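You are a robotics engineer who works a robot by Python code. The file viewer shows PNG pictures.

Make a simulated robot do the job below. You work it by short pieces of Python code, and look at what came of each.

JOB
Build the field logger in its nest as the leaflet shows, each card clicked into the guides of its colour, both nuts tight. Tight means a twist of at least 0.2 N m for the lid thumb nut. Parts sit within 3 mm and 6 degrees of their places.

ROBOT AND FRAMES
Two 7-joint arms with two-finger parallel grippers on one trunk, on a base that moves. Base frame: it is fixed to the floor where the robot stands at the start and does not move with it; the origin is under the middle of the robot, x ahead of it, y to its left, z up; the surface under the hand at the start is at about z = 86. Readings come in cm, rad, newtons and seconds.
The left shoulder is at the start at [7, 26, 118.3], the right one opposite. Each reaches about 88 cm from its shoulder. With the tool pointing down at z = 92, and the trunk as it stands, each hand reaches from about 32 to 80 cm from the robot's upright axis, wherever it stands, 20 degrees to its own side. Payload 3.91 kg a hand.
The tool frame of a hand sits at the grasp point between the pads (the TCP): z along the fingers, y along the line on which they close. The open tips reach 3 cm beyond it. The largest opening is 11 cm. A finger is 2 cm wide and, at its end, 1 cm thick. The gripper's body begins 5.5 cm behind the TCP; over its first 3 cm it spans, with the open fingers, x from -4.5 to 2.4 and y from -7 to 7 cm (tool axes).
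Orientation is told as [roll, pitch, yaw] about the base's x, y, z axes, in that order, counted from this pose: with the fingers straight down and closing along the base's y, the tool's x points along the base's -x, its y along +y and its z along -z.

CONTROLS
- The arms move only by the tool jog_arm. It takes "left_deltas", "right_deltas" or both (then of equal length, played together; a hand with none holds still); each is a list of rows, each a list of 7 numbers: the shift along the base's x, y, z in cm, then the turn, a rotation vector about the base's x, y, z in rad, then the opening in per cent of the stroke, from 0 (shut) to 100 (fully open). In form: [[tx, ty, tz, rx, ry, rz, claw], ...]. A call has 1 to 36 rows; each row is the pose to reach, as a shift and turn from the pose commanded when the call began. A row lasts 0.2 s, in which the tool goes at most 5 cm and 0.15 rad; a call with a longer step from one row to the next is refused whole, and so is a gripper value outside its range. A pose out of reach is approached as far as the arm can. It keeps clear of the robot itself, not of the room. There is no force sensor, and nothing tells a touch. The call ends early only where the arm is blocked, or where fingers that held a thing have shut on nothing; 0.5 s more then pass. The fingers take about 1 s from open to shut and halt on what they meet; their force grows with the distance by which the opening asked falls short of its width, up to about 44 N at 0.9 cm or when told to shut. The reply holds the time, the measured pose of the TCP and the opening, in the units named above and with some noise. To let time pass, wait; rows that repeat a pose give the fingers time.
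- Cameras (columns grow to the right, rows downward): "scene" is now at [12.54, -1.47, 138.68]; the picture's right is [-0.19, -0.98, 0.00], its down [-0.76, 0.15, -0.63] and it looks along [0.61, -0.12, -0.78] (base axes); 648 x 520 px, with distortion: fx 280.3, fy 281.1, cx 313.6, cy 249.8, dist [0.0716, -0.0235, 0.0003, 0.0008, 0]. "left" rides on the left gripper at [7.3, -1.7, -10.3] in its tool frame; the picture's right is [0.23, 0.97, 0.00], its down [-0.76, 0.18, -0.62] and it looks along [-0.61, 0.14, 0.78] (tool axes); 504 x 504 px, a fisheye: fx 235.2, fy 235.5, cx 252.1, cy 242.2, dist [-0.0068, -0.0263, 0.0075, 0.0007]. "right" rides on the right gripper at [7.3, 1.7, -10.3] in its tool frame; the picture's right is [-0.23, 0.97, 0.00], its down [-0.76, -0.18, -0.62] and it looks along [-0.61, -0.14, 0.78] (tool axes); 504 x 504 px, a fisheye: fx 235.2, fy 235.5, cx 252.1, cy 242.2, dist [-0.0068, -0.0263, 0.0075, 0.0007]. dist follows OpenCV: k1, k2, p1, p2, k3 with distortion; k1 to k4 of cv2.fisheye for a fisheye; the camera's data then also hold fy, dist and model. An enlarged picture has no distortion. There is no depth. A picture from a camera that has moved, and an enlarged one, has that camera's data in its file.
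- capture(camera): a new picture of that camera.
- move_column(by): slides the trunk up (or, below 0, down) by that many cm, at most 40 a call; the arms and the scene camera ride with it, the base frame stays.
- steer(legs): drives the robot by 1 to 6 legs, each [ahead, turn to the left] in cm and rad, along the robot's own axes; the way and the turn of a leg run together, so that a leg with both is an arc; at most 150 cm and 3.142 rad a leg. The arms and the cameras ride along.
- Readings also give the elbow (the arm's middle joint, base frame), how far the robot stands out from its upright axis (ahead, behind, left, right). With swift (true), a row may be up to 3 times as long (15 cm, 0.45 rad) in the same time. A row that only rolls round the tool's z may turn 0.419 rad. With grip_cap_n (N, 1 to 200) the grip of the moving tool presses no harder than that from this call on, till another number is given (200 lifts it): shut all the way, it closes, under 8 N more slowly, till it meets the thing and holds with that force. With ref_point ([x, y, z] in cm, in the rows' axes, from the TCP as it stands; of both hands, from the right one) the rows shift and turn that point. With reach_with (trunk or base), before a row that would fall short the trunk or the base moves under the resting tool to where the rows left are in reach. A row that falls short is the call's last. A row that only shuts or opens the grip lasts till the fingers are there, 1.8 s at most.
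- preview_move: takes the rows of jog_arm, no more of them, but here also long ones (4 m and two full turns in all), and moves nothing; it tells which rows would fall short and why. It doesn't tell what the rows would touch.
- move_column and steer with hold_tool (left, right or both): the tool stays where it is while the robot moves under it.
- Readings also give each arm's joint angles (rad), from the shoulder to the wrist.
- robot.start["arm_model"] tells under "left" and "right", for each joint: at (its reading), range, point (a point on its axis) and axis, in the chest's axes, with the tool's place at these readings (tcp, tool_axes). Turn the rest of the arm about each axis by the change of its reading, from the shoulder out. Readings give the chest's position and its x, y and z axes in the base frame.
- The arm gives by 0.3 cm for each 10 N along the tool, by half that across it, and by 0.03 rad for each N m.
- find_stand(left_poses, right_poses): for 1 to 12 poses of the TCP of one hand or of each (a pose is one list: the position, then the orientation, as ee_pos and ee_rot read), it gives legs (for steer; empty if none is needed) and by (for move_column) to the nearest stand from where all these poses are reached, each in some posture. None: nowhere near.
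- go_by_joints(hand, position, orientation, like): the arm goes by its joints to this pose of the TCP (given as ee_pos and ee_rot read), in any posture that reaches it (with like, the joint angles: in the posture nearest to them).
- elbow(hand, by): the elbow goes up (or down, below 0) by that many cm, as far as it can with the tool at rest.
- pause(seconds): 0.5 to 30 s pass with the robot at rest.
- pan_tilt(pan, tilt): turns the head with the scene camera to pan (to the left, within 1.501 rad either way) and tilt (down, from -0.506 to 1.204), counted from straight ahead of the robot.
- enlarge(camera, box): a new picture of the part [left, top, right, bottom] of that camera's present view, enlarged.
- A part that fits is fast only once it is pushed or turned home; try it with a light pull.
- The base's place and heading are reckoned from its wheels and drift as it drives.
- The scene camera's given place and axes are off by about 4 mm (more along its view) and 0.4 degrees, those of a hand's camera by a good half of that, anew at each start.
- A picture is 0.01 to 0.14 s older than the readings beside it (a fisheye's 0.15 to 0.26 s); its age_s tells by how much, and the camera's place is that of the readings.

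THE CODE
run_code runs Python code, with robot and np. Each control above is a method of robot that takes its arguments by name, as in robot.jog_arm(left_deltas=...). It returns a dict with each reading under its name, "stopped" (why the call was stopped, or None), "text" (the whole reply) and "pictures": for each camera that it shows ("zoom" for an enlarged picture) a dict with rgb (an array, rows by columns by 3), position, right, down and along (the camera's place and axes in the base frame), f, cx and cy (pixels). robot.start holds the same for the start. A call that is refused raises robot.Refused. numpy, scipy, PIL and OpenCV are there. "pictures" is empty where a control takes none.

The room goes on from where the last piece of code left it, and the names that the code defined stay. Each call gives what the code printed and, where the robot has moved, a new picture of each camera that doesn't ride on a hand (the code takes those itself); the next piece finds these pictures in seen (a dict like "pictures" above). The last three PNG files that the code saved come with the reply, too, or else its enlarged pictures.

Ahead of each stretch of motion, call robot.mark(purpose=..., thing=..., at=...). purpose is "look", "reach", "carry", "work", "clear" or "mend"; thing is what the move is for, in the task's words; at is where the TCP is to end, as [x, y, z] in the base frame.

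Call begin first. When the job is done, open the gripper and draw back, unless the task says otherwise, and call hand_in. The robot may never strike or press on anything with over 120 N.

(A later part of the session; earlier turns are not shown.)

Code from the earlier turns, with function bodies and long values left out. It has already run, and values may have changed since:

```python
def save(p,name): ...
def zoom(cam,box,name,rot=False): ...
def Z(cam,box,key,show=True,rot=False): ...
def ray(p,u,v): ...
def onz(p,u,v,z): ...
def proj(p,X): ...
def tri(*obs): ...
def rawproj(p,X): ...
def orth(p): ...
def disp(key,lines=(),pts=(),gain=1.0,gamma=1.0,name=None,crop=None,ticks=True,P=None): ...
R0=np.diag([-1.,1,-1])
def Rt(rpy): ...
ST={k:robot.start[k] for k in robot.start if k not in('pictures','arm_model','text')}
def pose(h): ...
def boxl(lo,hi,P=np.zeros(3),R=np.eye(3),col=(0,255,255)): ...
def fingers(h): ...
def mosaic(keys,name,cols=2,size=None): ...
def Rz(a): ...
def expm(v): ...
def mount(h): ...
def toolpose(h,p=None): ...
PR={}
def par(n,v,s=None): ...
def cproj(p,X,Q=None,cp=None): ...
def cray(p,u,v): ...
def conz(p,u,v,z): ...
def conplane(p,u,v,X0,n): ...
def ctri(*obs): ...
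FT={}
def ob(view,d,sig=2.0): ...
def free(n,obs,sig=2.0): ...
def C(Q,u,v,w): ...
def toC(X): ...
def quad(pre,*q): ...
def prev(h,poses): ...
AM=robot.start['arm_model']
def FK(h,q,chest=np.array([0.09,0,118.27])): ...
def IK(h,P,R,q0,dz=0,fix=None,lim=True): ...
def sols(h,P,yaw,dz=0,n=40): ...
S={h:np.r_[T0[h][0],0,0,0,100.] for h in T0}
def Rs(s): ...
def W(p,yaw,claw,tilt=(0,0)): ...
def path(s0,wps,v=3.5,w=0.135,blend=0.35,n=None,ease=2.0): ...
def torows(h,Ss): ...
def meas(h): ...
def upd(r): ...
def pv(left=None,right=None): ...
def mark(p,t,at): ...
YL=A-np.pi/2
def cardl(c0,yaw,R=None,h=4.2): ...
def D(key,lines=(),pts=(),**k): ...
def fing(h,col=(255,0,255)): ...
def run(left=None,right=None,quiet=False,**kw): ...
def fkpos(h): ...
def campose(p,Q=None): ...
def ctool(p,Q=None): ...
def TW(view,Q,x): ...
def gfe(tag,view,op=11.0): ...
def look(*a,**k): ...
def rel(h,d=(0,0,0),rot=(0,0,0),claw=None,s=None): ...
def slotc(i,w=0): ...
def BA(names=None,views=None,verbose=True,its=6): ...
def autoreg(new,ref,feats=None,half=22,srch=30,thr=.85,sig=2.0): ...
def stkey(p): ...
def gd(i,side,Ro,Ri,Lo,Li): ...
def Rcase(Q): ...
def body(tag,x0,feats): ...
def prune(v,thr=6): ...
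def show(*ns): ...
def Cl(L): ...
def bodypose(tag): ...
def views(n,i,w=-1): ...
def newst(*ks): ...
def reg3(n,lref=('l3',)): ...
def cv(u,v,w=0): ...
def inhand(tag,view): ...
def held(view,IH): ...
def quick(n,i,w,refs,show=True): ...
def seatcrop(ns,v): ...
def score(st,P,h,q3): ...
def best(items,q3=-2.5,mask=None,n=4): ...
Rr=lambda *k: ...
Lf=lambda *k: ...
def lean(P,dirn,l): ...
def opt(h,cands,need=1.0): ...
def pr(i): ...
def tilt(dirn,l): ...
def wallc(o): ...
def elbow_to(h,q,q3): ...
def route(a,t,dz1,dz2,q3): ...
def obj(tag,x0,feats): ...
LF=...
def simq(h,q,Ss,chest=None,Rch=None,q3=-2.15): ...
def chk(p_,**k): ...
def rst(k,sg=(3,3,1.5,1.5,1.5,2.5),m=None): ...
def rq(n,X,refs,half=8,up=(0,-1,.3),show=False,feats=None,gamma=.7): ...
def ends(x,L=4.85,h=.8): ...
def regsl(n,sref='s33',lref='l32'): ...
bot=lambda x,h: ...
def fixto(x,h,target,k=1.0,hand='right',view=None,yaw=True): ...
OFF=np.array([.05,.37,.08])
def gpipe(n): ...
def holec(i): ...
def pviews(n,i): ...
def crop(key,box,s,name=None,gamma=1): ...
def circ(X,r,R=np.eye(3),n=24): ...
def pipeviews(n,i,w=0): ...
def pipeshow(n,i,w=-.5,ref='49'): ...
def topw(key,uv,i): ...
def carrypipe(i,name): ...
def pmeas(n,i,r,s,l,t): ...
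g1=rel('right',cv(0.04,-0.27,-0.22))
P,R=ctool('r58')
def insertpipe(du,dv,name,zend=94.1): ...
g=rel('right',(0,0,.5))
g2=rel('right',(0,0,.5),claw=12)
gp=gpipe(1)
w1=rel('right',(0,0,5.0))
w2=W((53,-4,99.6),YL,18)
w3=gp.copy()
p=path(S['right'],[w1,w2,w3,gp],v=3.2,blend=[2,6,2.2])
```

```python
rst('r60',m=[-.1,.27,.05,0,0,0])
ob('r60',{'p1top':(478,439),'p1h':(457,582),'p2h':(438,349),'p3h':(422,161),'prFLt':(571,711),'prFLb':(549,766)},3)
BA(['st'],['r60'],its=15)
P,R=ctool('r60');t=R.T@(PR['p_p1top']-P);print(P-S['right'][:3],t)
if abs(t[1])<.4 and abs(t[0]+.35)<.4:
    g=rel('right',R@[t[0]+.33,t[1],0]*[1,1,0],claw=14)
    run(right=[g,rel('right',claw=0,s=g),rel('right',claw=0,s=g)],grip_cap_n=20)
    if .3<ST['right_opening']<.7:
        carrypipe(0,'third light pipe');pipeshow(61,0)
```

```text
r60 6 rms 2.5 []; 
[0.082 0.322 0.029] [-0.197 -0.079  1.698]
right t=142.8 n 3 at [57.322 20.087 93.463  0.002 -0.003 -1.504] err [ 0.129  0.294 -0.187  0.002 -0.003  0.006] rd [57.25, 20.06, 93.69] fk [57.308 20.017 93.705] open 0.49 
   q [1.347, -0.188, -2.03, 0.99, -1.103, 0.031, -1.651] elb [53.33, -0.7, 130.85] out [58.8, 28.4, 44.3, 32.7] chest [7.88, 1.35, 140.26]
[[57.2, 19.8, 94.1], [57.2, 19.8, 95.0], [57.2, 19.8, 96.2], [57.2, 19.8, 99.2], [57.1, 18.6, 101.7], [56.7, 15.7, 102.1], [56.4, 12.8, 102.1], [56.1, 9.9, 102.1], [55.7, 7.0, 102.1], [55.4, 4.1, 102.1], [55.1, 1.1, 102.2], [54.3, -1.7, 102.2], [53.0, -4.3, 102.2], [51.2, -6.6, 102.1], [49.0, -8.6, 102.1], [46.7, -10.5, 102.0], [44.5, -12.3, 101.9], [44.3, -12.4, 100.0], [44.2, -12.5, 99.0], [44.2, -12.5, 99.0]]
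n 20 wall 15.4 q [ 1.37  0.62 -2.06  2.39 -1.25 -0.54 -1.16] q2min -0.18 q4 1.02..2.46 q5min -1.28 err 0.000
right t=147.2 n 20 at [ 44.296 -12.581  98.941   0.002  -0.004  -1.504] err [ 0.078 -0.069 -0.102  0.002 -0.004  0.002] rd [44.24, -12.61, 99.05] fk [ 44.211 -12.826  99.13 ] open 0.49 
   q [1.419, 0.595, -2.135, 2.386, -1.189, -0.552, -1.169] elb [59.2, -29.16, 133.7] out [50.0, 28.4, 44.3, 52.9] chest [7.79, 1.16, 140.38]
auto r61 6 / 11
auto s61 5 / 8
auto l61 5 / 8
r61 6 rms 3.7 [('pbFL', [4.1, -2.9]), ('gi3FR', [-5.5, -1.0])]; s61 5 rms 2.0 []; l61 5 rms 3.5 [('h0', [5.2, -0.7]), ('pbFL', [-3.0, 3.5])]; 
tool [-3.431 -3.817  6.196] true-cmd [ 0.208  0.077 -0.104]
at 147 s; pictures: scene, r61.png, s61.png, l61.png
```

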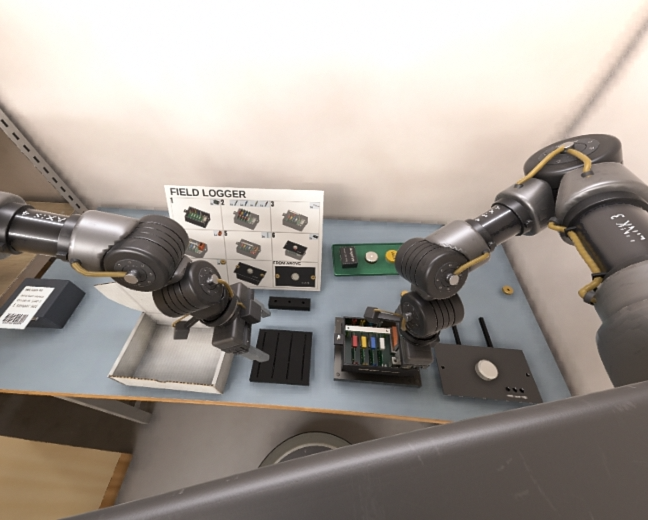

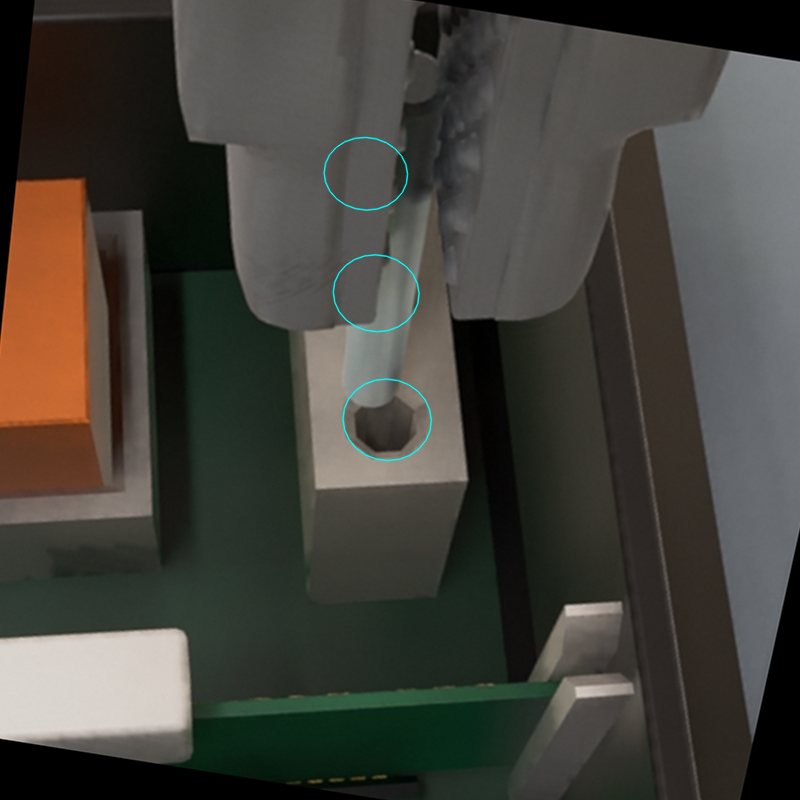

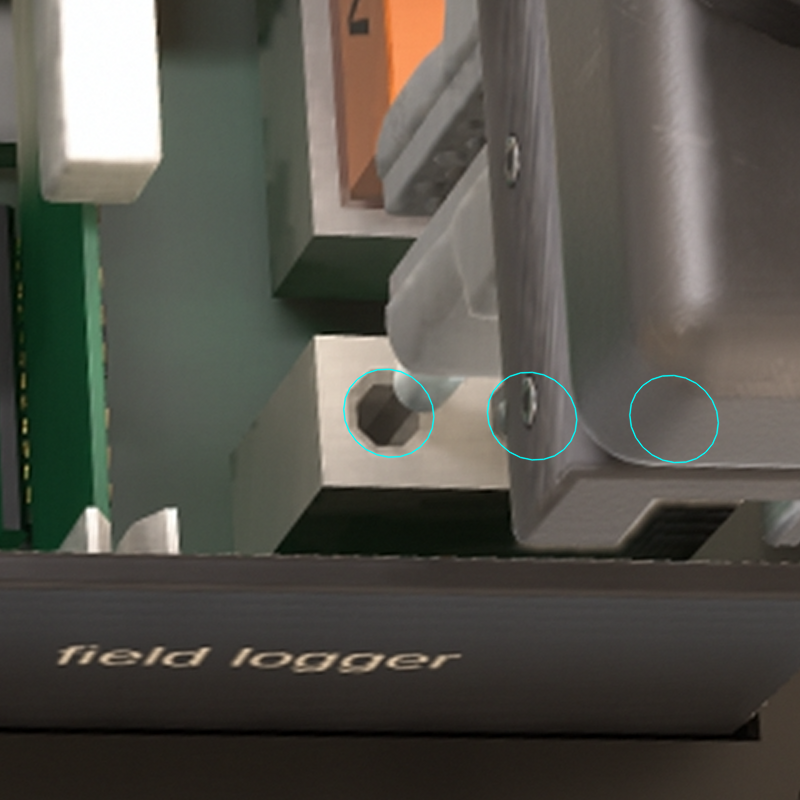

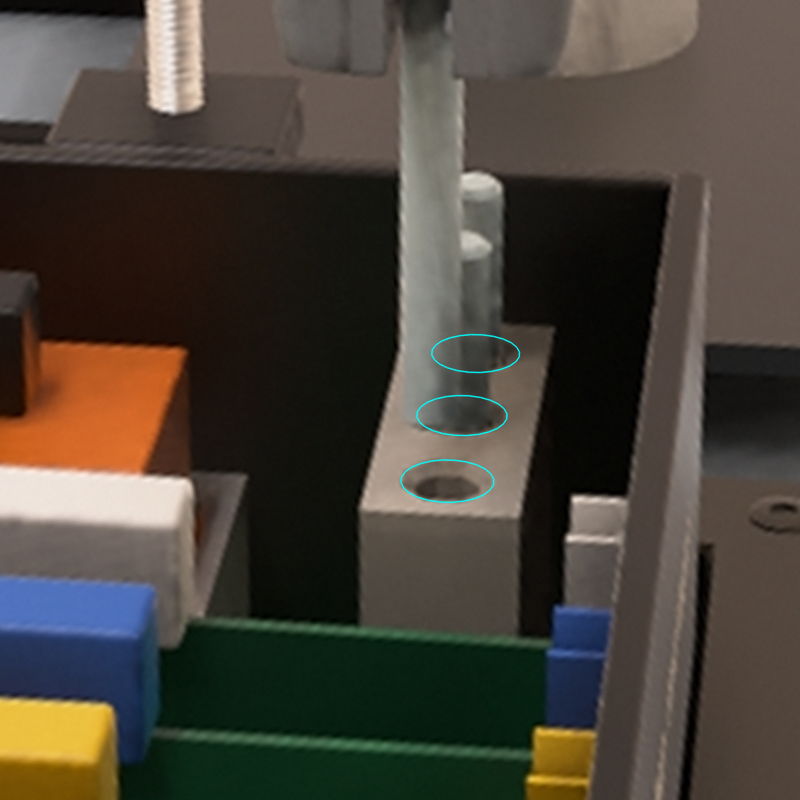

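```python
tip,top=pmeas(61,0,(371,383),(421,385),(431,424),(419,77))
d=holec(0)-tip[:2];print(d)
if np.abs(d).max()<.4:
    g1=rel('right',cv(*(d*.9),-0.15));run(right=[g1,g1]);pipeshow(62,0)
```

```text
tip [-3.42  -4.215 -1.052] [0.017 0.032 0.026] top [-3.49  -4.292  4.534] hole [-3.589 -3.993] in tool [-0.431  0.009  7.246] [-0.482 -0.061  1.66 ]
[-0.169  0.222]
right t=147.8 n 2 at [ 44.129 -12.357  98.894   0.001  -0.002  -1.504] err [ 0.076 -0.034  0.001  0.001 -0.002  0.003] rd [44.1, -12.34, 98.88] fk [ 44.028 -12.42   99.017] open 0.49 
   q [1.414, 0.581, -2.133, 2.384, -1.19, -0.555, -1.157] elb [59.17, -28.73, 133.79] out [50.0, 28.4, 44.3, 52.4] chest [7.81, 1.17, 140.38]
auto r62 6 / 11
auto s62 3 / 8
auto l62 5 / 8
r62 6 rms 4.0 [('pbFL', [4.2, -2.4]), ('gi3FR', [-6.5, -1.0])]; s62 3 rms 2.0 []; l62 5 rms 3.4 [('h0', [5.0, -1.1])]; 
tool [-3.587 -3.529  6.111] true-cmd [ 0.198  0.165 -0.039]
at 148 s; pictures: scene, r62.png, s62.png, l62.png
```

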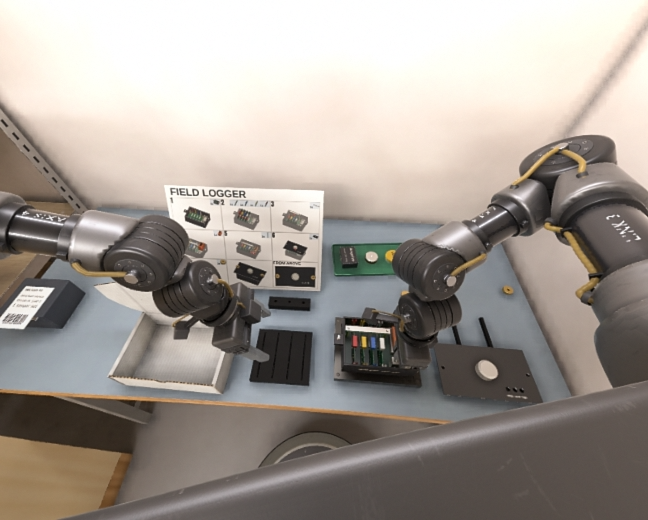

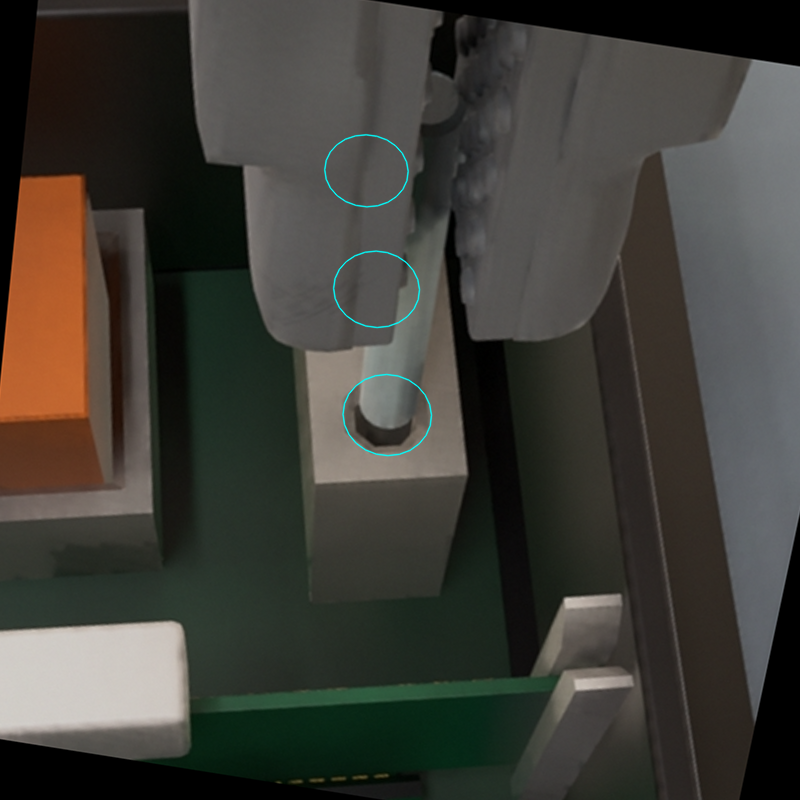

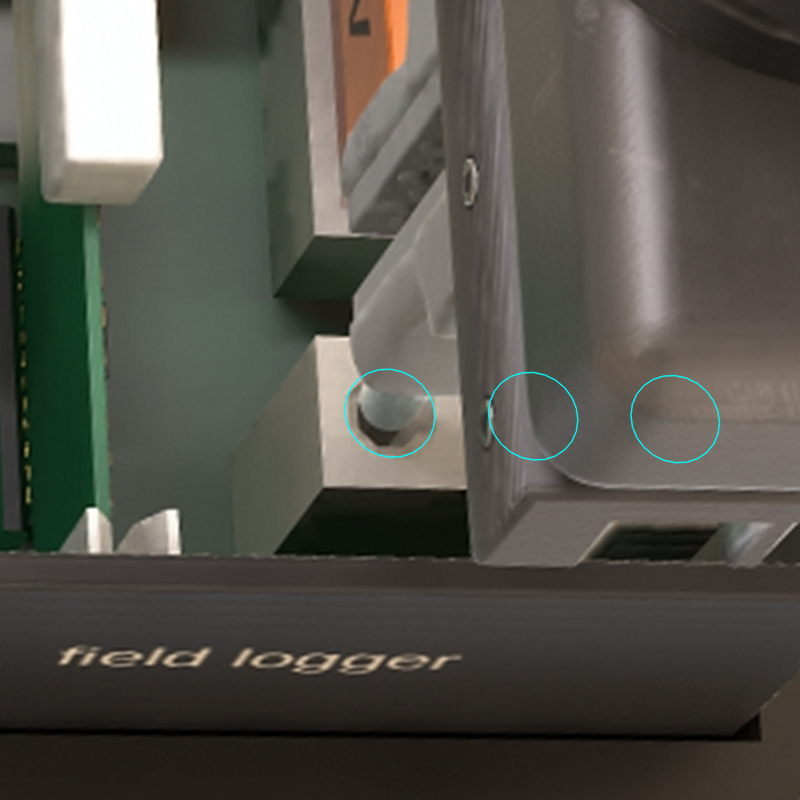

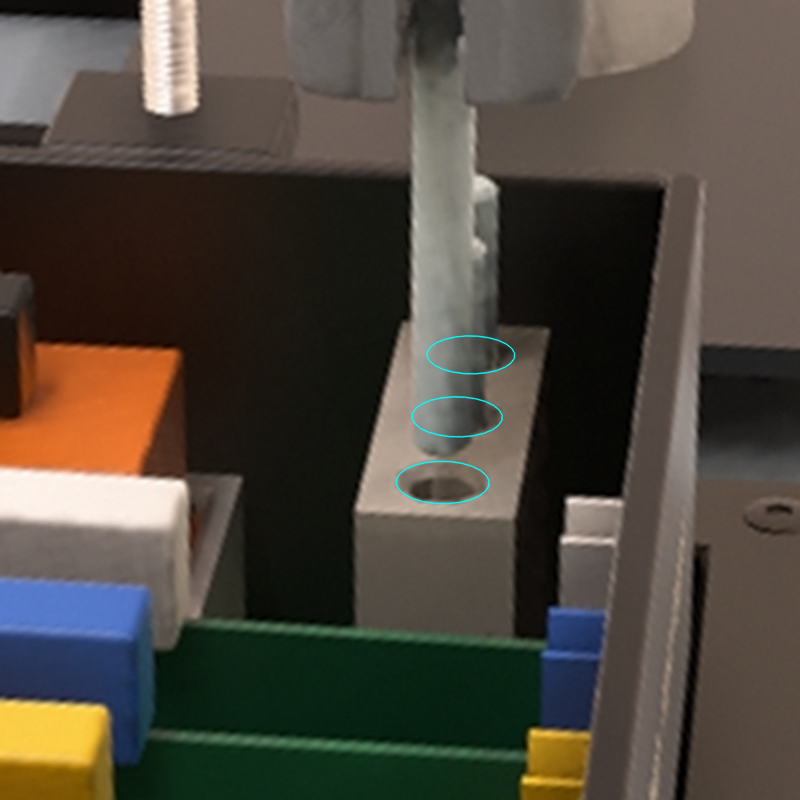

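```python
tip,top=pmeas(62,0,(388,406),(390,406),(443,441),(436,97))
d=holec(0)-tip[:2];print(d)
if np.abs(d).max()<.14:
    insertpipe(d[0]*.7,d[1]*.7,'third light pipe',94.15);pipeshow(63,0)
```

```text
tip [-3.613 -3.888 -1.071] [0.047 0.06  0.032] top [-3.648 -4.02   4.449] hole [-3.589 -3.993] in tool [-0.385 -0.009  7.18 ] [-0.497 -0.059  1.66 ]
[ 0.024 -0.105]
right t=150.0 n 9 at [ 44.257 -12.386  94.604  -0.003  -0.007  -1.502] err [ 0.182  0.009  0.454 -0.003 -0.007  0.005] rd [44.08, -12.4, 94.59] fk [ 44.125 -12.458  94.7  ] open 0.49 
   q [1.299, 0.593, -2.131, 2.258, -1.131, -0.621, -1.297] elb [58.06, -29.35, 129.98] out [50.0, 28.4, 44.2, 52.8] chest [7.77, 1.13, 140.39]
auto r63 3 / 11
auto s63 1 / 8
auto l63 2 / 8
r63 3 rms 4.4 [('gi3FR', [-6.0, -0.2])]; s63 1 rms 0.2 []; 
tool [-3.61  -3.544  1.835] true-cmd [0.155 0.22  0.428]
at 150 s; pictures: scene, r63.png, s63.png, l63.png
```

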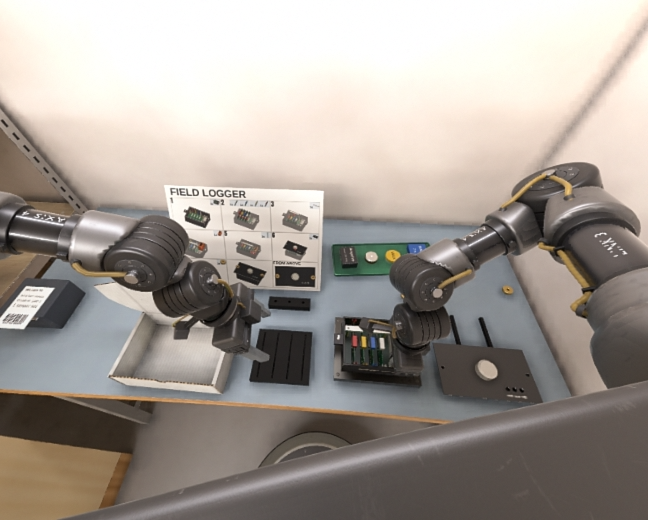

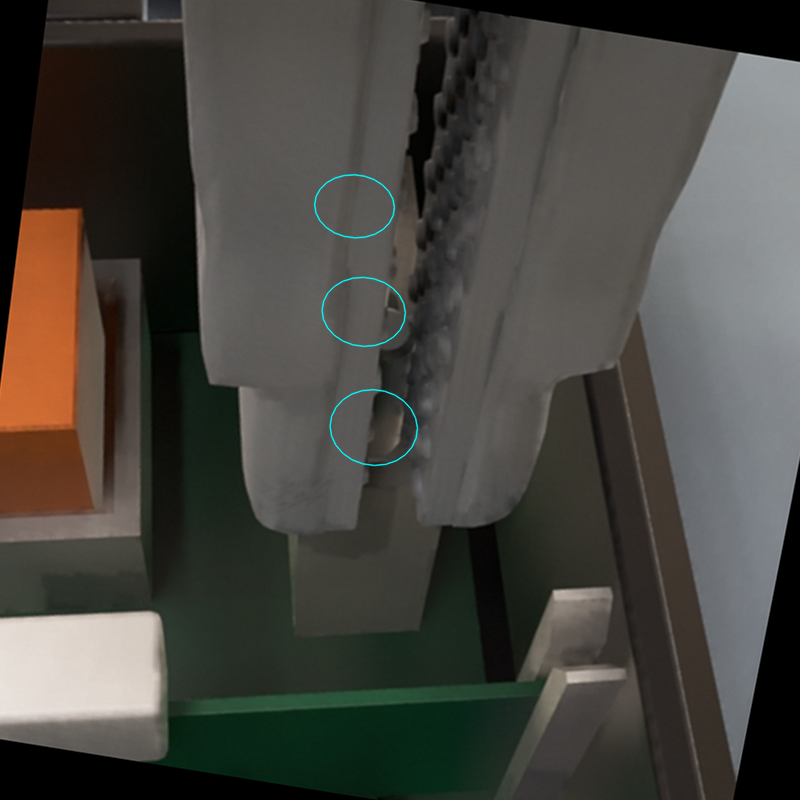

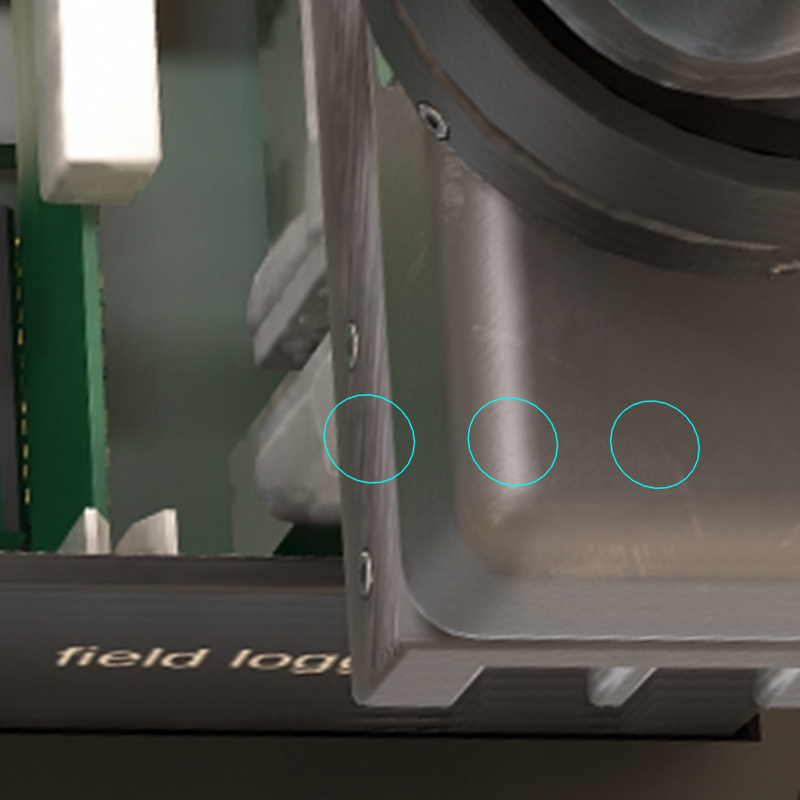

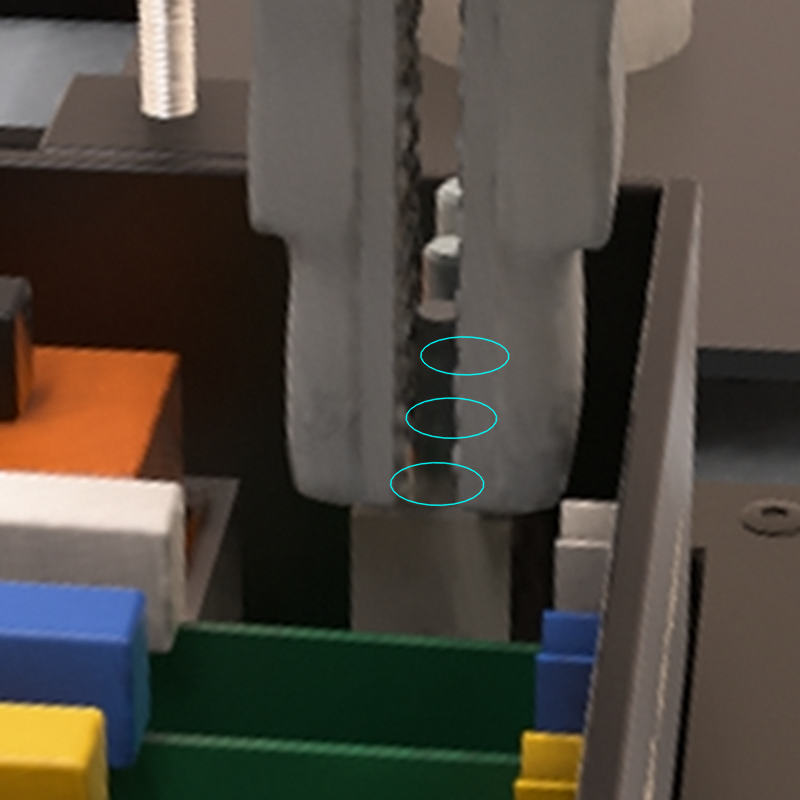

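```python
print(topw('l63',(436,311),0))
print({k:np.round(f(PR),2).tolist() for k,f in LF.items()},PR['lid'],FT['knobTop'](PR))
look('scene',PR['lid'][:3],12,'s64',up=(1,0,0),N=1100,gamma=.7,show=False);rst('s64',m=PR['st_s49'])
Rl=Rz(PR['lid'][3])
D('s64',[circ(FT['knobTop'](PR),1.7)],[FT['lid'+k](PR) for k in LF])
```

```text
[-3.568 -3.993  0.366]
{'BL': [5.99, 10.77, 0.0], 'BR': [5.99, -10.77, 0.0], 'FL': [-5.99, 10.77, 0.0], 'FR': [-5.99, -10.77, 0.0], 'HL': [0.0, 9.69, 0.0], 'HR': [0.0, -9.69, 0.0], 'P0': [-3.59, -3.99, 0.0], 'P1': [-3.59, -5.5, 0.0], 'P2': [-3.59, -7.0, 0.0]} [ 46.261 -34.527  87.617   0.065] [ 46.174 -34.357  89.555]
at 150 s; pictures: s64.png
```

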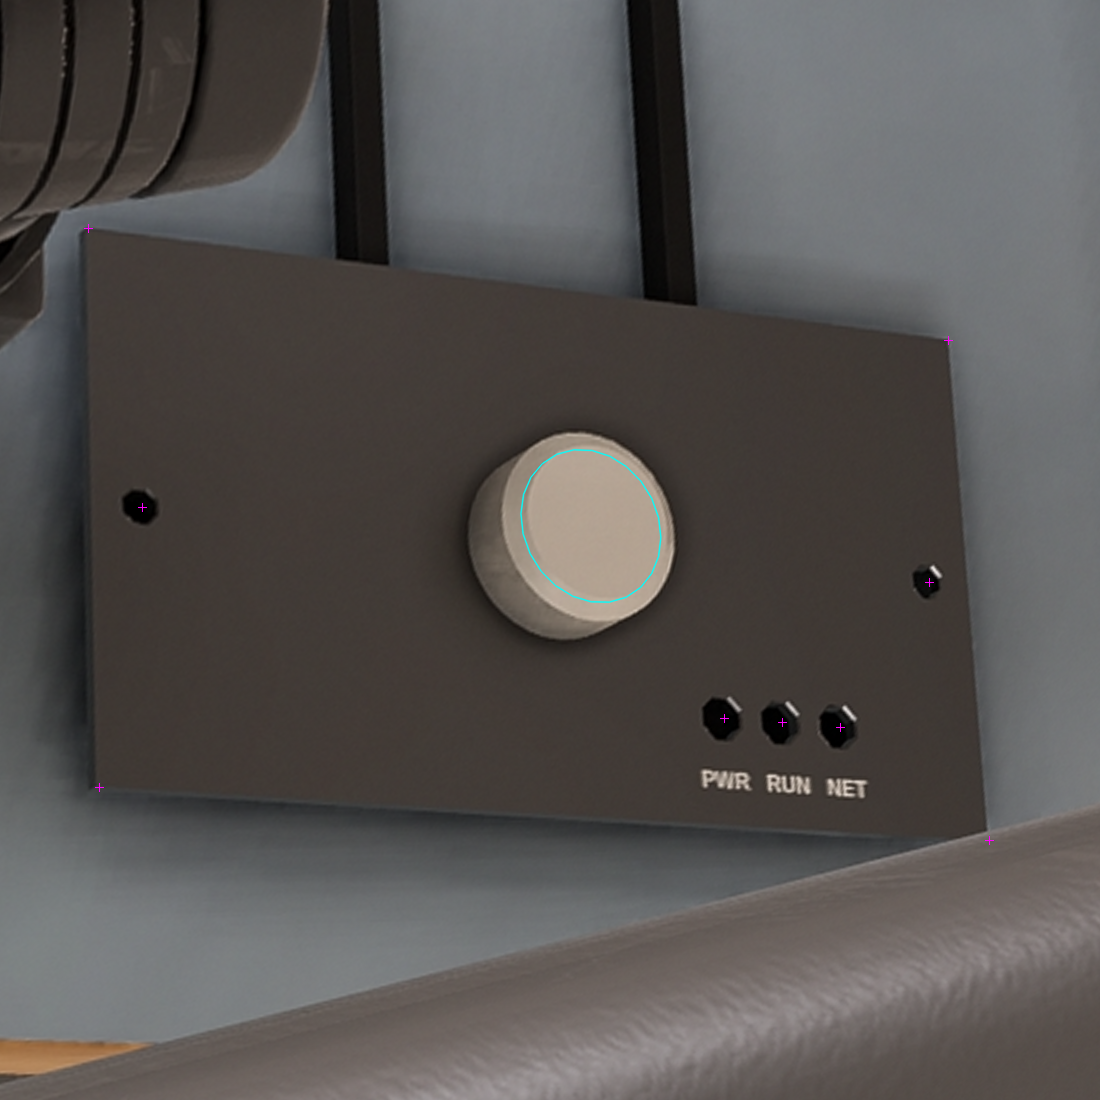

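```python
K=np.r_[PR['lid'][:2],PR['lid'][2]]
def glid(dirn,l,claw=55,gap=.2):
    yaw=dirn-np.pi   # camera on the side the hand leans to
    s=W((0,0,0),yaw,claw,tilt(dirn,l));R=Rs(s)@R0
    # tip centre so that lower tip corner is gap above lid; pad centre line crosses knob axis 0.9 above lid
    zt=gap+np.sin(l)*.9
    back=(0.95-zt)/np.cos(l)
    s[:3]=K+[0,0,.95]+R[:,2]*back-R[:,2]*3-OFF
    return s
for dirn in [np.pi/2+.065,1.3,1.05,np.pi/4,.4]:
  for l in [0,.15,.25,.35,.45]:
    g=glid(dirn,l);w1=rel('right',(0,0,5));w2=g.copy();w2[2]=99;w2[1]+=2
    p=path(S['right'],[w1,w2,g],blend=[2,4]);o=simq('right',ST['right_joint angles'],p)
    print('%.2f %.2f wall %.1f'%(dirn,l,wallc(o).min()),np.round(o[-1,:7],2),np.round(o[-1,7:10],1),'err %.3f'%o[:,-1].max())
print(AM['right']['range'])
```

```text
1.64 0.00 wall -6.7 [ 1.16  1.31 -2.15  2.05 -0.68 -0.49 -2.35] [ 43.8 -52.2 133.9] err 0.000
1.64 0.15 wall -3.6 [ 1.17  1.2  -2.15  2.08 -0.89 -0.63 -2.12] [ 47.  -49.4 132.5] err 0.000
1.64 0.25 wall -1.0 [ 1.17  1.1  -2.15  2.09 -1.05 -0.68 -1.93] [ 49.3 -46.8 131.2] err 0.000
1.64 0.35 wall 2.0 [ 1.16  0.99 -2.15  2.08 -1.22 -0.71 -1.72] [ 51.3 -43.8 129.7] err 0.000
1.64 0.45 wall 4.0 [ 1.13  0.89 -2.14  2.05 -1.38 -0.7  -1.53] [ 52.9 -40.5 127.9] err 0.069
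1.30 0.00 wall -6.7 [ 1.15  1.31 -2.15  2.05 -0.68 -0.49 -2.02] [ 43.8 -52.2 133.9] err 0.000
1.30 0.15 wall -3.4 [ 1.19  1.19 -2.15  2.05 -0.91 -0.55 -1.78] [ 47.3 -49.1 132.6] err 0.000
1.30 0.25 wall -0.9 [ 1.2   1.09 -2.15  2.04 -1.06 -0.56 -1.62] [ 49.6 -46.5 131.6] err 0.000
1.30 0.35 wall 1.9 [ 1.2   1.   -2.15  2.01 -1.2  -0.54 -1.48] [ 51.6 -43.7 130.5] err 0.000
1.30 0.45 wall 4.7 [ 1.18  0.9  -2.15  1.98 -1.32 -0.5  -1.36] [ 53.2 -40.8 129.3] err 0.000
1.05 0.00 wall -6.7 [ 1.15  1.31 -2.15  2.05 -0.68 -0.49 -1.77] [ 43.8 -52.2 133.9] err 0.000
1.05 0.15 wall -3.5 [ 1.2   1.19 -2.15  2.03 -0.92 -0.5  -1.55] [ 47.4 -49.1 132.8] err 0.000
1.05 0.25 wall -1.2 [ 1.21  1.1  -2.15  2.01 -1.05 -0.47 -1.42] [ 49.6 -46.7 132. ] err 0.000
1.05 0.35 wall 1.3 [ 1.22  1.01 -2.15  1.97 -1.17 -0.42 -1.32] [ 51.5 -44.1 131.1] err 0.000
1.05 0.45 wall 3.8 [ 1.21  0.93 -2.15  1.91 -1.27 -0.36 -1.25] [ 53.1 -41.5 130.1] err 0.000
0.79 0.00 wall -6.7 [ 1.15  1.31 -2.15  2.05 -0.68 -0.49 -1.5 ] [ 43.8 -52.2 133.9] err 0.000
0.79 0.15 wall -3.8 [ 1.21  1.2  -2.15  2.01 -0.91 -0.44 -1.32] [ 47.2 -49.3 133.1] err 0.000
0.79 0.25 wall -1.7 [ 1.23  1.12 -2.15  1.97 -1.03 -0.38 -1.23] [ 49.3 -47.2 132.5] err 0.000
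0.79 0.35 wall 0.4 [ 1.24  1.04 -2.15  1.92 -1.12 -0.3  -1.16] [ 51.1 -44.9 131.8] err 0.000
0.79 0.45 wall 2.5 [ 1.23  0.96 -2.15  1.85 -1.21 -0.23 -1.12] [ 52.6 -42.6 131. ] err 0.000
0.40 0.00 wall -6.7 [ 1.16  1.31 -2.15  2.05 -0.68 -0.49 -1.12] [ 43.9 -52.2 133.9] err 0.000
0.40 0.15 wall -4.6 [ 1.22  1.22 -2.15  1.99 -0.87 -0.36 -0.99] [ 46.6 -49.9 133.5] err 0.000
0.40 0.25 wall -3.1 [ 1.24  1.16 -2.15  1.93 -0.97 -0.26 -0.95] [ 48.4 -48.3 133.1] err 0.000
0.40 0.35 wall -1.5 [ 1.25  1.09 -2.15  1.86 -1.05 -0.16 -0.92] [ 50.  -46.5 132.6] err 0.000
0.40 0.45 wall 0.2 [ 1.25  1.03 -2.15  1.78 -1.12 -0.05 -0.92] [ 51.4 -44.6 131.9] err 0.000
[[-1.15192, 2.96706], [-0.40143, 2.56563], [-2.56563, 2.56563], [0.03491, 2.51327], [-1.46608, 1.46608], [-2.00713, 2.00713], [-3.00197, 3.00197]]
at 150 s; pictures: none, as the robot has not moved
```

```python
LT=C(PR,0,0,0.3)-K
for dirn,l in [(1.3,.42),(1.15,.42),(1.05,.45),(.9,.45),(np.pi/4,.47),(.65,.52)]:
    g=glid(dirn,l);w1=rel('right',(0,0,5));w2=g.copy();w2[2]=99;w2[1]+=2
    e=rel('right',LT,s=g);
    p=np.r_[path(S['right'],[w1,w2,g],blend=[2,4]),path(g,[rel('right',(0,0,8),s=g),rel('right',(0,0,2.6),s=e),e],blend=[2,.5])]
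    for q3 in (-2.15,-2.5):
        o=simq('right',ST['right_joint angles'],p,q3=q3)
        print('%.2f %.2f wall %.1f'%(dirn,l,wallc(o).min()),np.round(o[-1,:7],2),np.round(o[-1,7:10],1),'q5min %.2f err %.3f'%(o[:,4].min(),o[:,-1].max()))
```

```text
1.30 0.42 wall 2.4 [ 1.37  0.25 -2.07  1.88 -1.44 -0.09 -0.87] [ 59.1 -16.2 131.4] q5min -1.47 err 0.032
1.30 0.42 wall 3.8 [ 1.4   0.23 -2.12  1.89 -1.38 -0.07 -0.86] [ 59.3 -15.5 132.5] q5min -1.41 err 0.000
1.15 0.42 wall 1.9 [ 1.35  0.29 -2.03  1.86 -1.44 -0.06 -0.8 ] [ 59.2 -17.7 131.1] q5min -1.47 err 0.000
1.15 0.42 wall 3.1 [ 1.4   0.26 -2.11  1.87 -1.36 -0.03 -0.78] [ 59.5 -16.7 132.6] q5min -1.38 err 0.000
1.05 0.45 wall 2.3 [ 1.35  0.29 -2.02  1.81 -1.44 -0.   -0.76] [ 59.2 -17.9 130.9] q5min -1.47 err 0.000
1.05 0.45 wall 3.5 [ 1.4   0.27 -2.11  1.82 -1.35  0.03 -0.74] [ 59.5 -16.9 132.5] q5min -1.38 err 0.000
0.90 0.45 wall 1.6 [ 1.34  0.33 -1.99  1.79 -1.42  0.03 -0.67] [ 59.3 -19.5 130.7] q5min -1.45 err 0.000
0.90 0.45 wall 2.6 [ 1.4   0.31 -2.09  1.81 -1.32  0.07 -0.65] [ 59.6 -18.4 132.6] q5min -1.35 err 0.000
0.79 0.47 wall 1.5 [ 1.34  0.35 -1.98  1.76 -1.4   0.08 -0.62] [ 59.3 -20.2 130.8] q5min -1.43 err 0.000
0.79 0.47 wall 2.4 [ 1.4   0.33 -2.08  1.78 -1.31  0.11 -0.59] [ 59.7 -19.2 132.5] q5min -1.33 err 0.000
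0.65 0.52 wall 1.8 [ 1.33  0.37 -1.98  1.7  -1.39  0.16 -0.57] [ 59.3 -20.7 130.7] q5min -1.42 err 0.000
0.65 0.52 wall 2.6 [ 1.39  0.34 -2.07  1.72 -1.3   0.2  -0.54] [ 59.7 -19.9 132.3] q5min -1.32 err 0.000
at 150 s; pictures: none, as the robot has not moved
```

```python
for dirn,l in [(1.3,.45),(1.15,.47),(1.05,.5)]:
    g=glid(dirn,l);R=Rs(g)@R0
    w1=rel('right',(0,0,5),claw=12);w2=rel('right',-R[:,2]*9.5,s=g);hv=rel('right',-R[:,2]*3,s=g)
    e=rel('right',LT,s=g);
    p1=path(S['right'],[w1,w2,hv],blend=[2,3]);p2=path(hv,[g]);p3=path(g,[rel('right',(0,2.5,8.2),s=g),rel('right',(0,0,2.6),s=e),e],blend=[1.5,.5])
    p=np.r_[p1,p2,p3]
    o=simq('right',ST['right_joint angles'],p,q3=-2.15)
    print(dirn,l,np.round(wallc(o),1),'q5min %.2f err %.3f'%(o[:,4].min(),o[:,-1].max()),np.round(w2,1));print(np.round(o[:,4],2))
```

```text
1.3 0.45 [15.6 16.  14.8 12.7 10.8  9.1  7.1  6.2  5.5  5.3  5.2  4.9  4.8  4.8  4.9  4.7  6.6 10.4 14.6 18.9 22.2 25.5 28.7 29.8 29.9] q5min -1.47 err 0.049 [ 47.6 -29.8  99.4  -0.4   0.1  -1.8  55. ]
[-1.13 -1.18 -1.22 -1.29 -1.35 -1.41 -1.45 -1.45 -1.4  -1.39 -1.37 -1.33 -1.31 -1.34 -1.4  -1.45 -1.45 -1.45 -1.45 -1.46 -1.47 -1.47 -1.47 -1.45
 -1.44]
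1.15 0.47 [15.6 16.  15.  12.9 11.   9.4  8.   6.8  5.9  5.4  5.3  5.2  4.9  4.9  4.9  4.8  5.   7.4 11.  14.4 17.8 21.1 24.4 27.7 28.8 29. ] q5min -1.47 err 0.005 [ 48.5 -29.9  99.3  -0.4   0.2  -2.   55. ]
[-1.13 -1.17 -1.21 -1.25 -1.3  -1.35 -1.41 -1.45 -1.43 -1.39 -1.37 -1.36 -1.32 -1.31 -1.33 -1.39 -1.46 -1.46 -1.46 -1.46 -1.47 -1.47 -1.47 -1.47
 -1.45 -1.44]
1.05 0.5 [15.6 16.  14.7 12.7 10.9  9.5  8.3  7.2  6.4  5.9  5.7  5.6  5.4  5.3  5.3  5.1  5.2  7.6 10.8 14.1 17.4 20.7 24.  27.3 28.5 28.7] q5min -1.47 err 0.000 [ 49.1 -29.8  99.1  -0.4   0.2  -2.1  55. ]
[-1.13 -1.17 -1.21 -1.23 -1.28 -1.33 -1.38 -1.43 -1.42 -1.38 -1.37 -1.35 -1.32 -1.31 -1.33 -1.39 -1.46 -1.46 -1.46 -1.47 -1.47 -1.47 -1.47 -1.47
 -1.45 -1.44]
at 150 s; pictures: none, as the robot has not moved
```

```python
g=rel('right',(0,0,.45));g2=rel('right',(0,0,.45),claw=12)
mark('clear','third light pipe',g[:3]+[0,0,4])
run(right=[g,g2],quiet=True);print(ST['right_opening'])
GL=glid(1.05,.48,claw=58);R=Rs(GL)@R0
w1=rel('right',(0,0,5),claw=12);w2=rel('right',-R[:,2]*9.5,s=GL);hv=rel('right',-R[:,2]*2.6,s=GL)
p=path(S['right'],[w1,w2,hv],v=3,blend=[2,3]);chk(p);pv(right=p);print(np.round(p,2))
```

```text
1.28
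n 12 wall 5.1 q [ 1.27  0.9  -2.15  1.96 -1.34 -0.31 -1.17] q2min 0.59 q4 1.96..2.38 q5min -1.42 err 0.000
every row is in reach
[[ 44.07 -12.39  95.32   0.     0.    -1.51  12.  ]
 [ 44.07 -12.39  97.47   0.     0.    -1.51  12.  ]
 [ 44.48 -13.86  99.53  -0.03   0.02  -1.56  15.82]
 [ 45.26 -16.63  99.51  -0.1    0.06  -1.65  23.03]
 [ 46.03 -19.39  99.46  -0.17   0.09  -1.74  30.25]
 [ 46.8  -22.16  99.4   -0.23   0.13  -1.83  37.46]
 [ 47.57 -24.93  99.34  -0.3    0.17  -1.92  44.68]
 [ 48.33 -27.7   99.26  -0.36   0.21  -2.01  51.86]
 [ 48.6  -30.23  98.08  -0.41   0.23  -2.08  57.12]
 [ 48.07 -31.65  95.67  -0.42   0.24  -2.09  58.  ]
 [ 47.58 -32.52  93.76  -0.42   0.24  -2.09  58.  ]
 [ 47.41 -32.8   93.12  -0.42   0.24  -2.09  58.  ]]
at 151 s; pictures: scene
```

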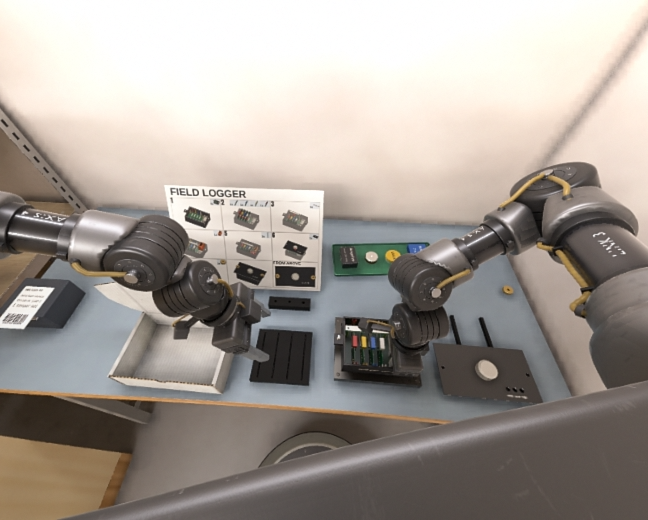

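```python
mark('reach','lid',GL[:3])
run(right=list(p)+[hv])
e=ST['right_elbow'];print('wall',e[1]-8.5-(-57.5+.064*e[0]))
look('right',K+[0,0,1],10,'r65',up=(0,0,1),N=1100,gamma=.7)
look('scene',C(PR,0,0,-1),11,'s65',up=(1,0,0),N=1100)
look('left',K+[0,0,1],9,'l65',up=(0,0,1),N=1100,gamma=.7);
```

```text
right t=153.6 n 13 at [ 47.393 -32.861  92.975  -0.421   0.244  -2.09 ] err [-0.018 -0.056 -0.144 -0.004  0.005  0.002] rd [47.14, -32.79, 93.14] fk [ 47.176 -32.97   93.163] open 6.26 
   q [1.356, 0.857, -2.3, 1.969, -1.251, -0.276, -1.152] elb [55.53, -38.8, 132.69] out [50.0, 28.4, 44.2, 61.3] chest [7.83, 1.13, 140.34]
wall 6.646080000000005
at 154 s; pictures: scene, r65.png, s65.png, l65.png
```

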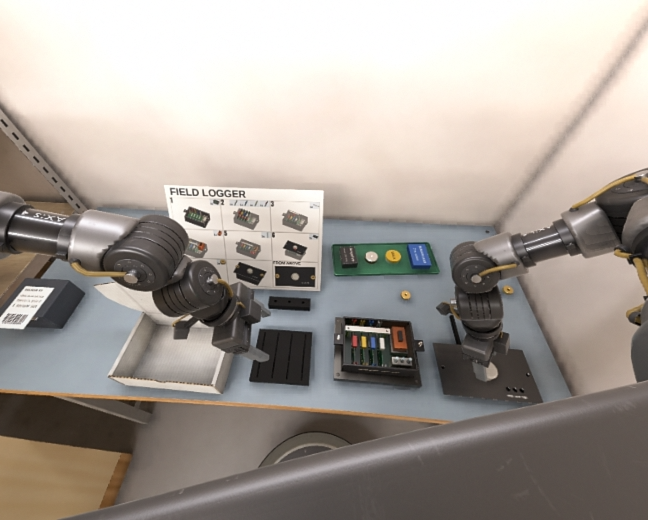

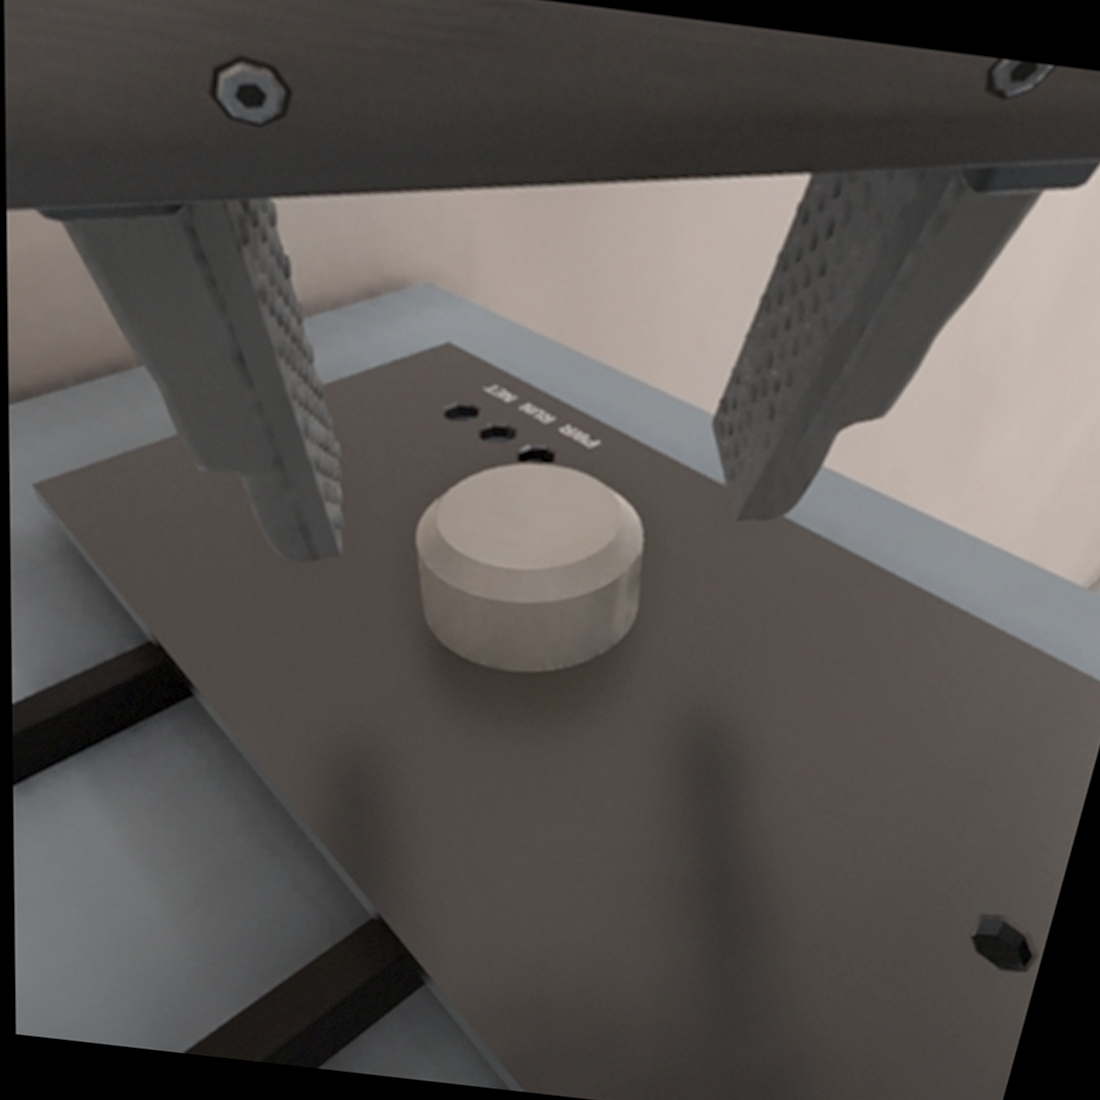

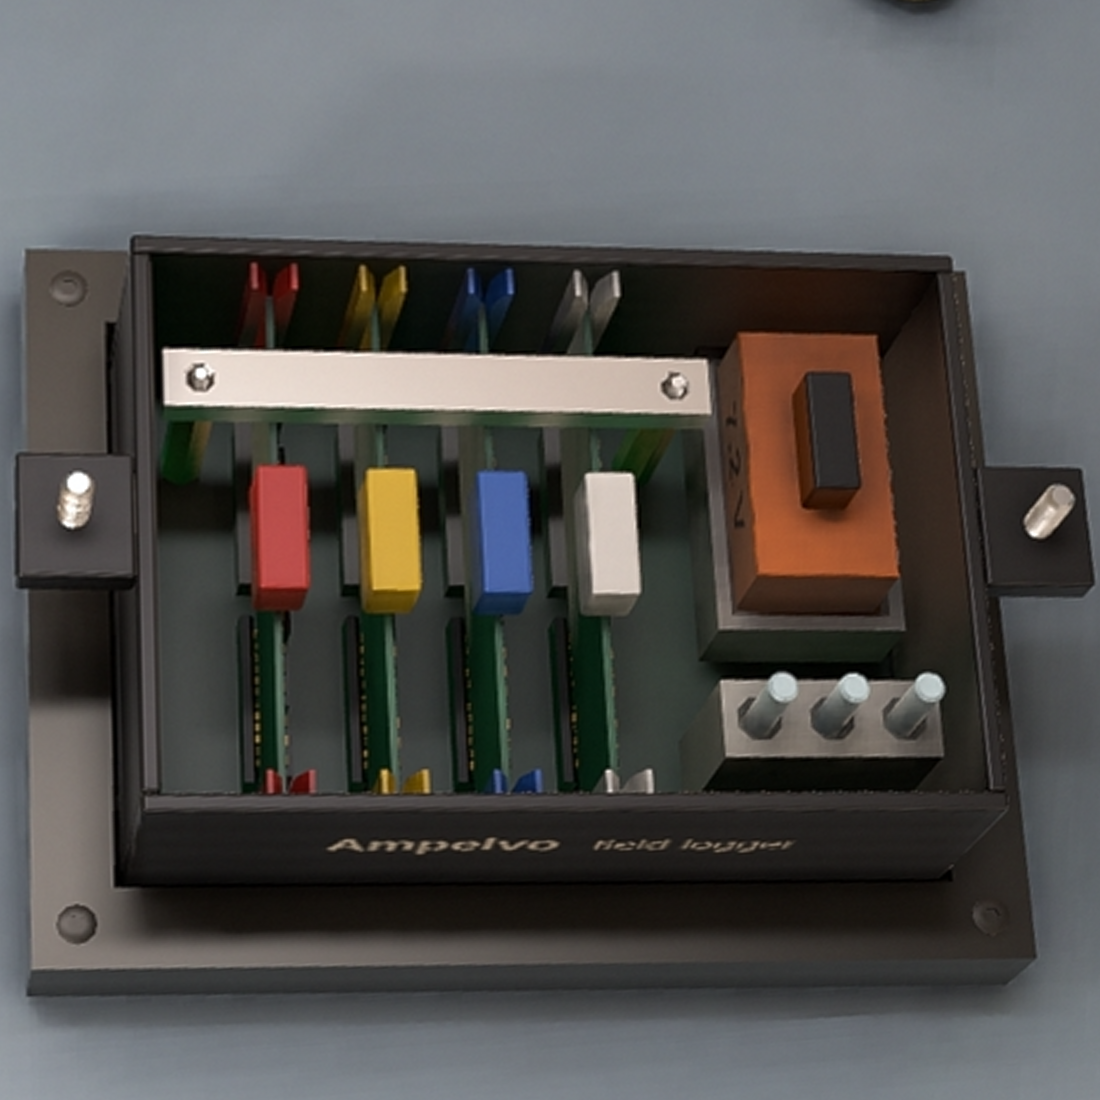

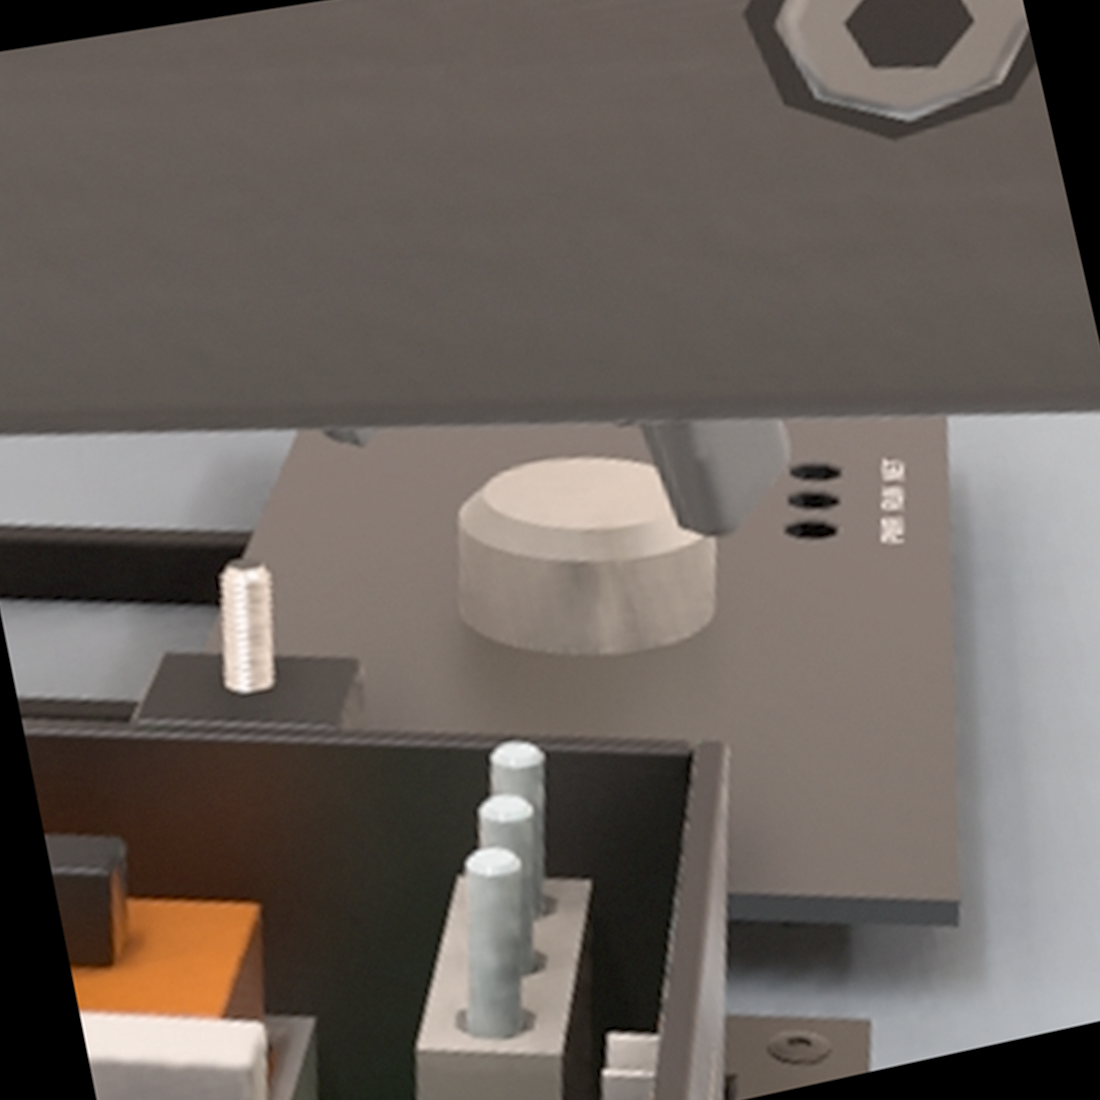

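```python
rst('r65',m=[.03,.2,.1,0,0,0])
ob('r65',{'lidFR':(448,342),'lidBR':(34,486),'lidP2':(461,411),'lidP1':(498,433),'lidP0':(535,455),'lidHL':(1002,942)})
BA(['st'],['r65'],its=15);show('st_r65')
P,R=ctool('r65');print(P-S['right'][:3]);print('knob axis pt in tool',R.T@(K+[0,0,.95]-P))
D('r65',[circ(K,2.1),circ(K+[0,0,1.55],2.1),circ(K+[0,0,1.94],1.7)]+[[P+R@[x,s*3.2,z] for x,z in [(-1,0),(-1,3),(1,3),(1,0)]] for s in (1,-1)],[FT['lid'+k](PR) for k in LF])
print('tip corners above lid',[np.round((P+R@[x,s*2.1,3+2.6]-K)[2],2) for x in(-1,1) for s in(-1,1)])
```

```text
r65 6 rms 1.7 []; 
st_r65 [0.0597, 0.4662, 0.4774, -0.0036, -0.0002, 0.0032] +- [0.039, 0.027, 0.039, 0.003, 0.003, 0.003]
[0.042 0.411 0.333]
knob axis pt in tool [0.14  0.022 5.461]
tip corners above lid [np.float64(1.37), np.float64(1.36), np.float64(0.43), np.float64(0.42)]
at 154 s; pictures: r65.png
```

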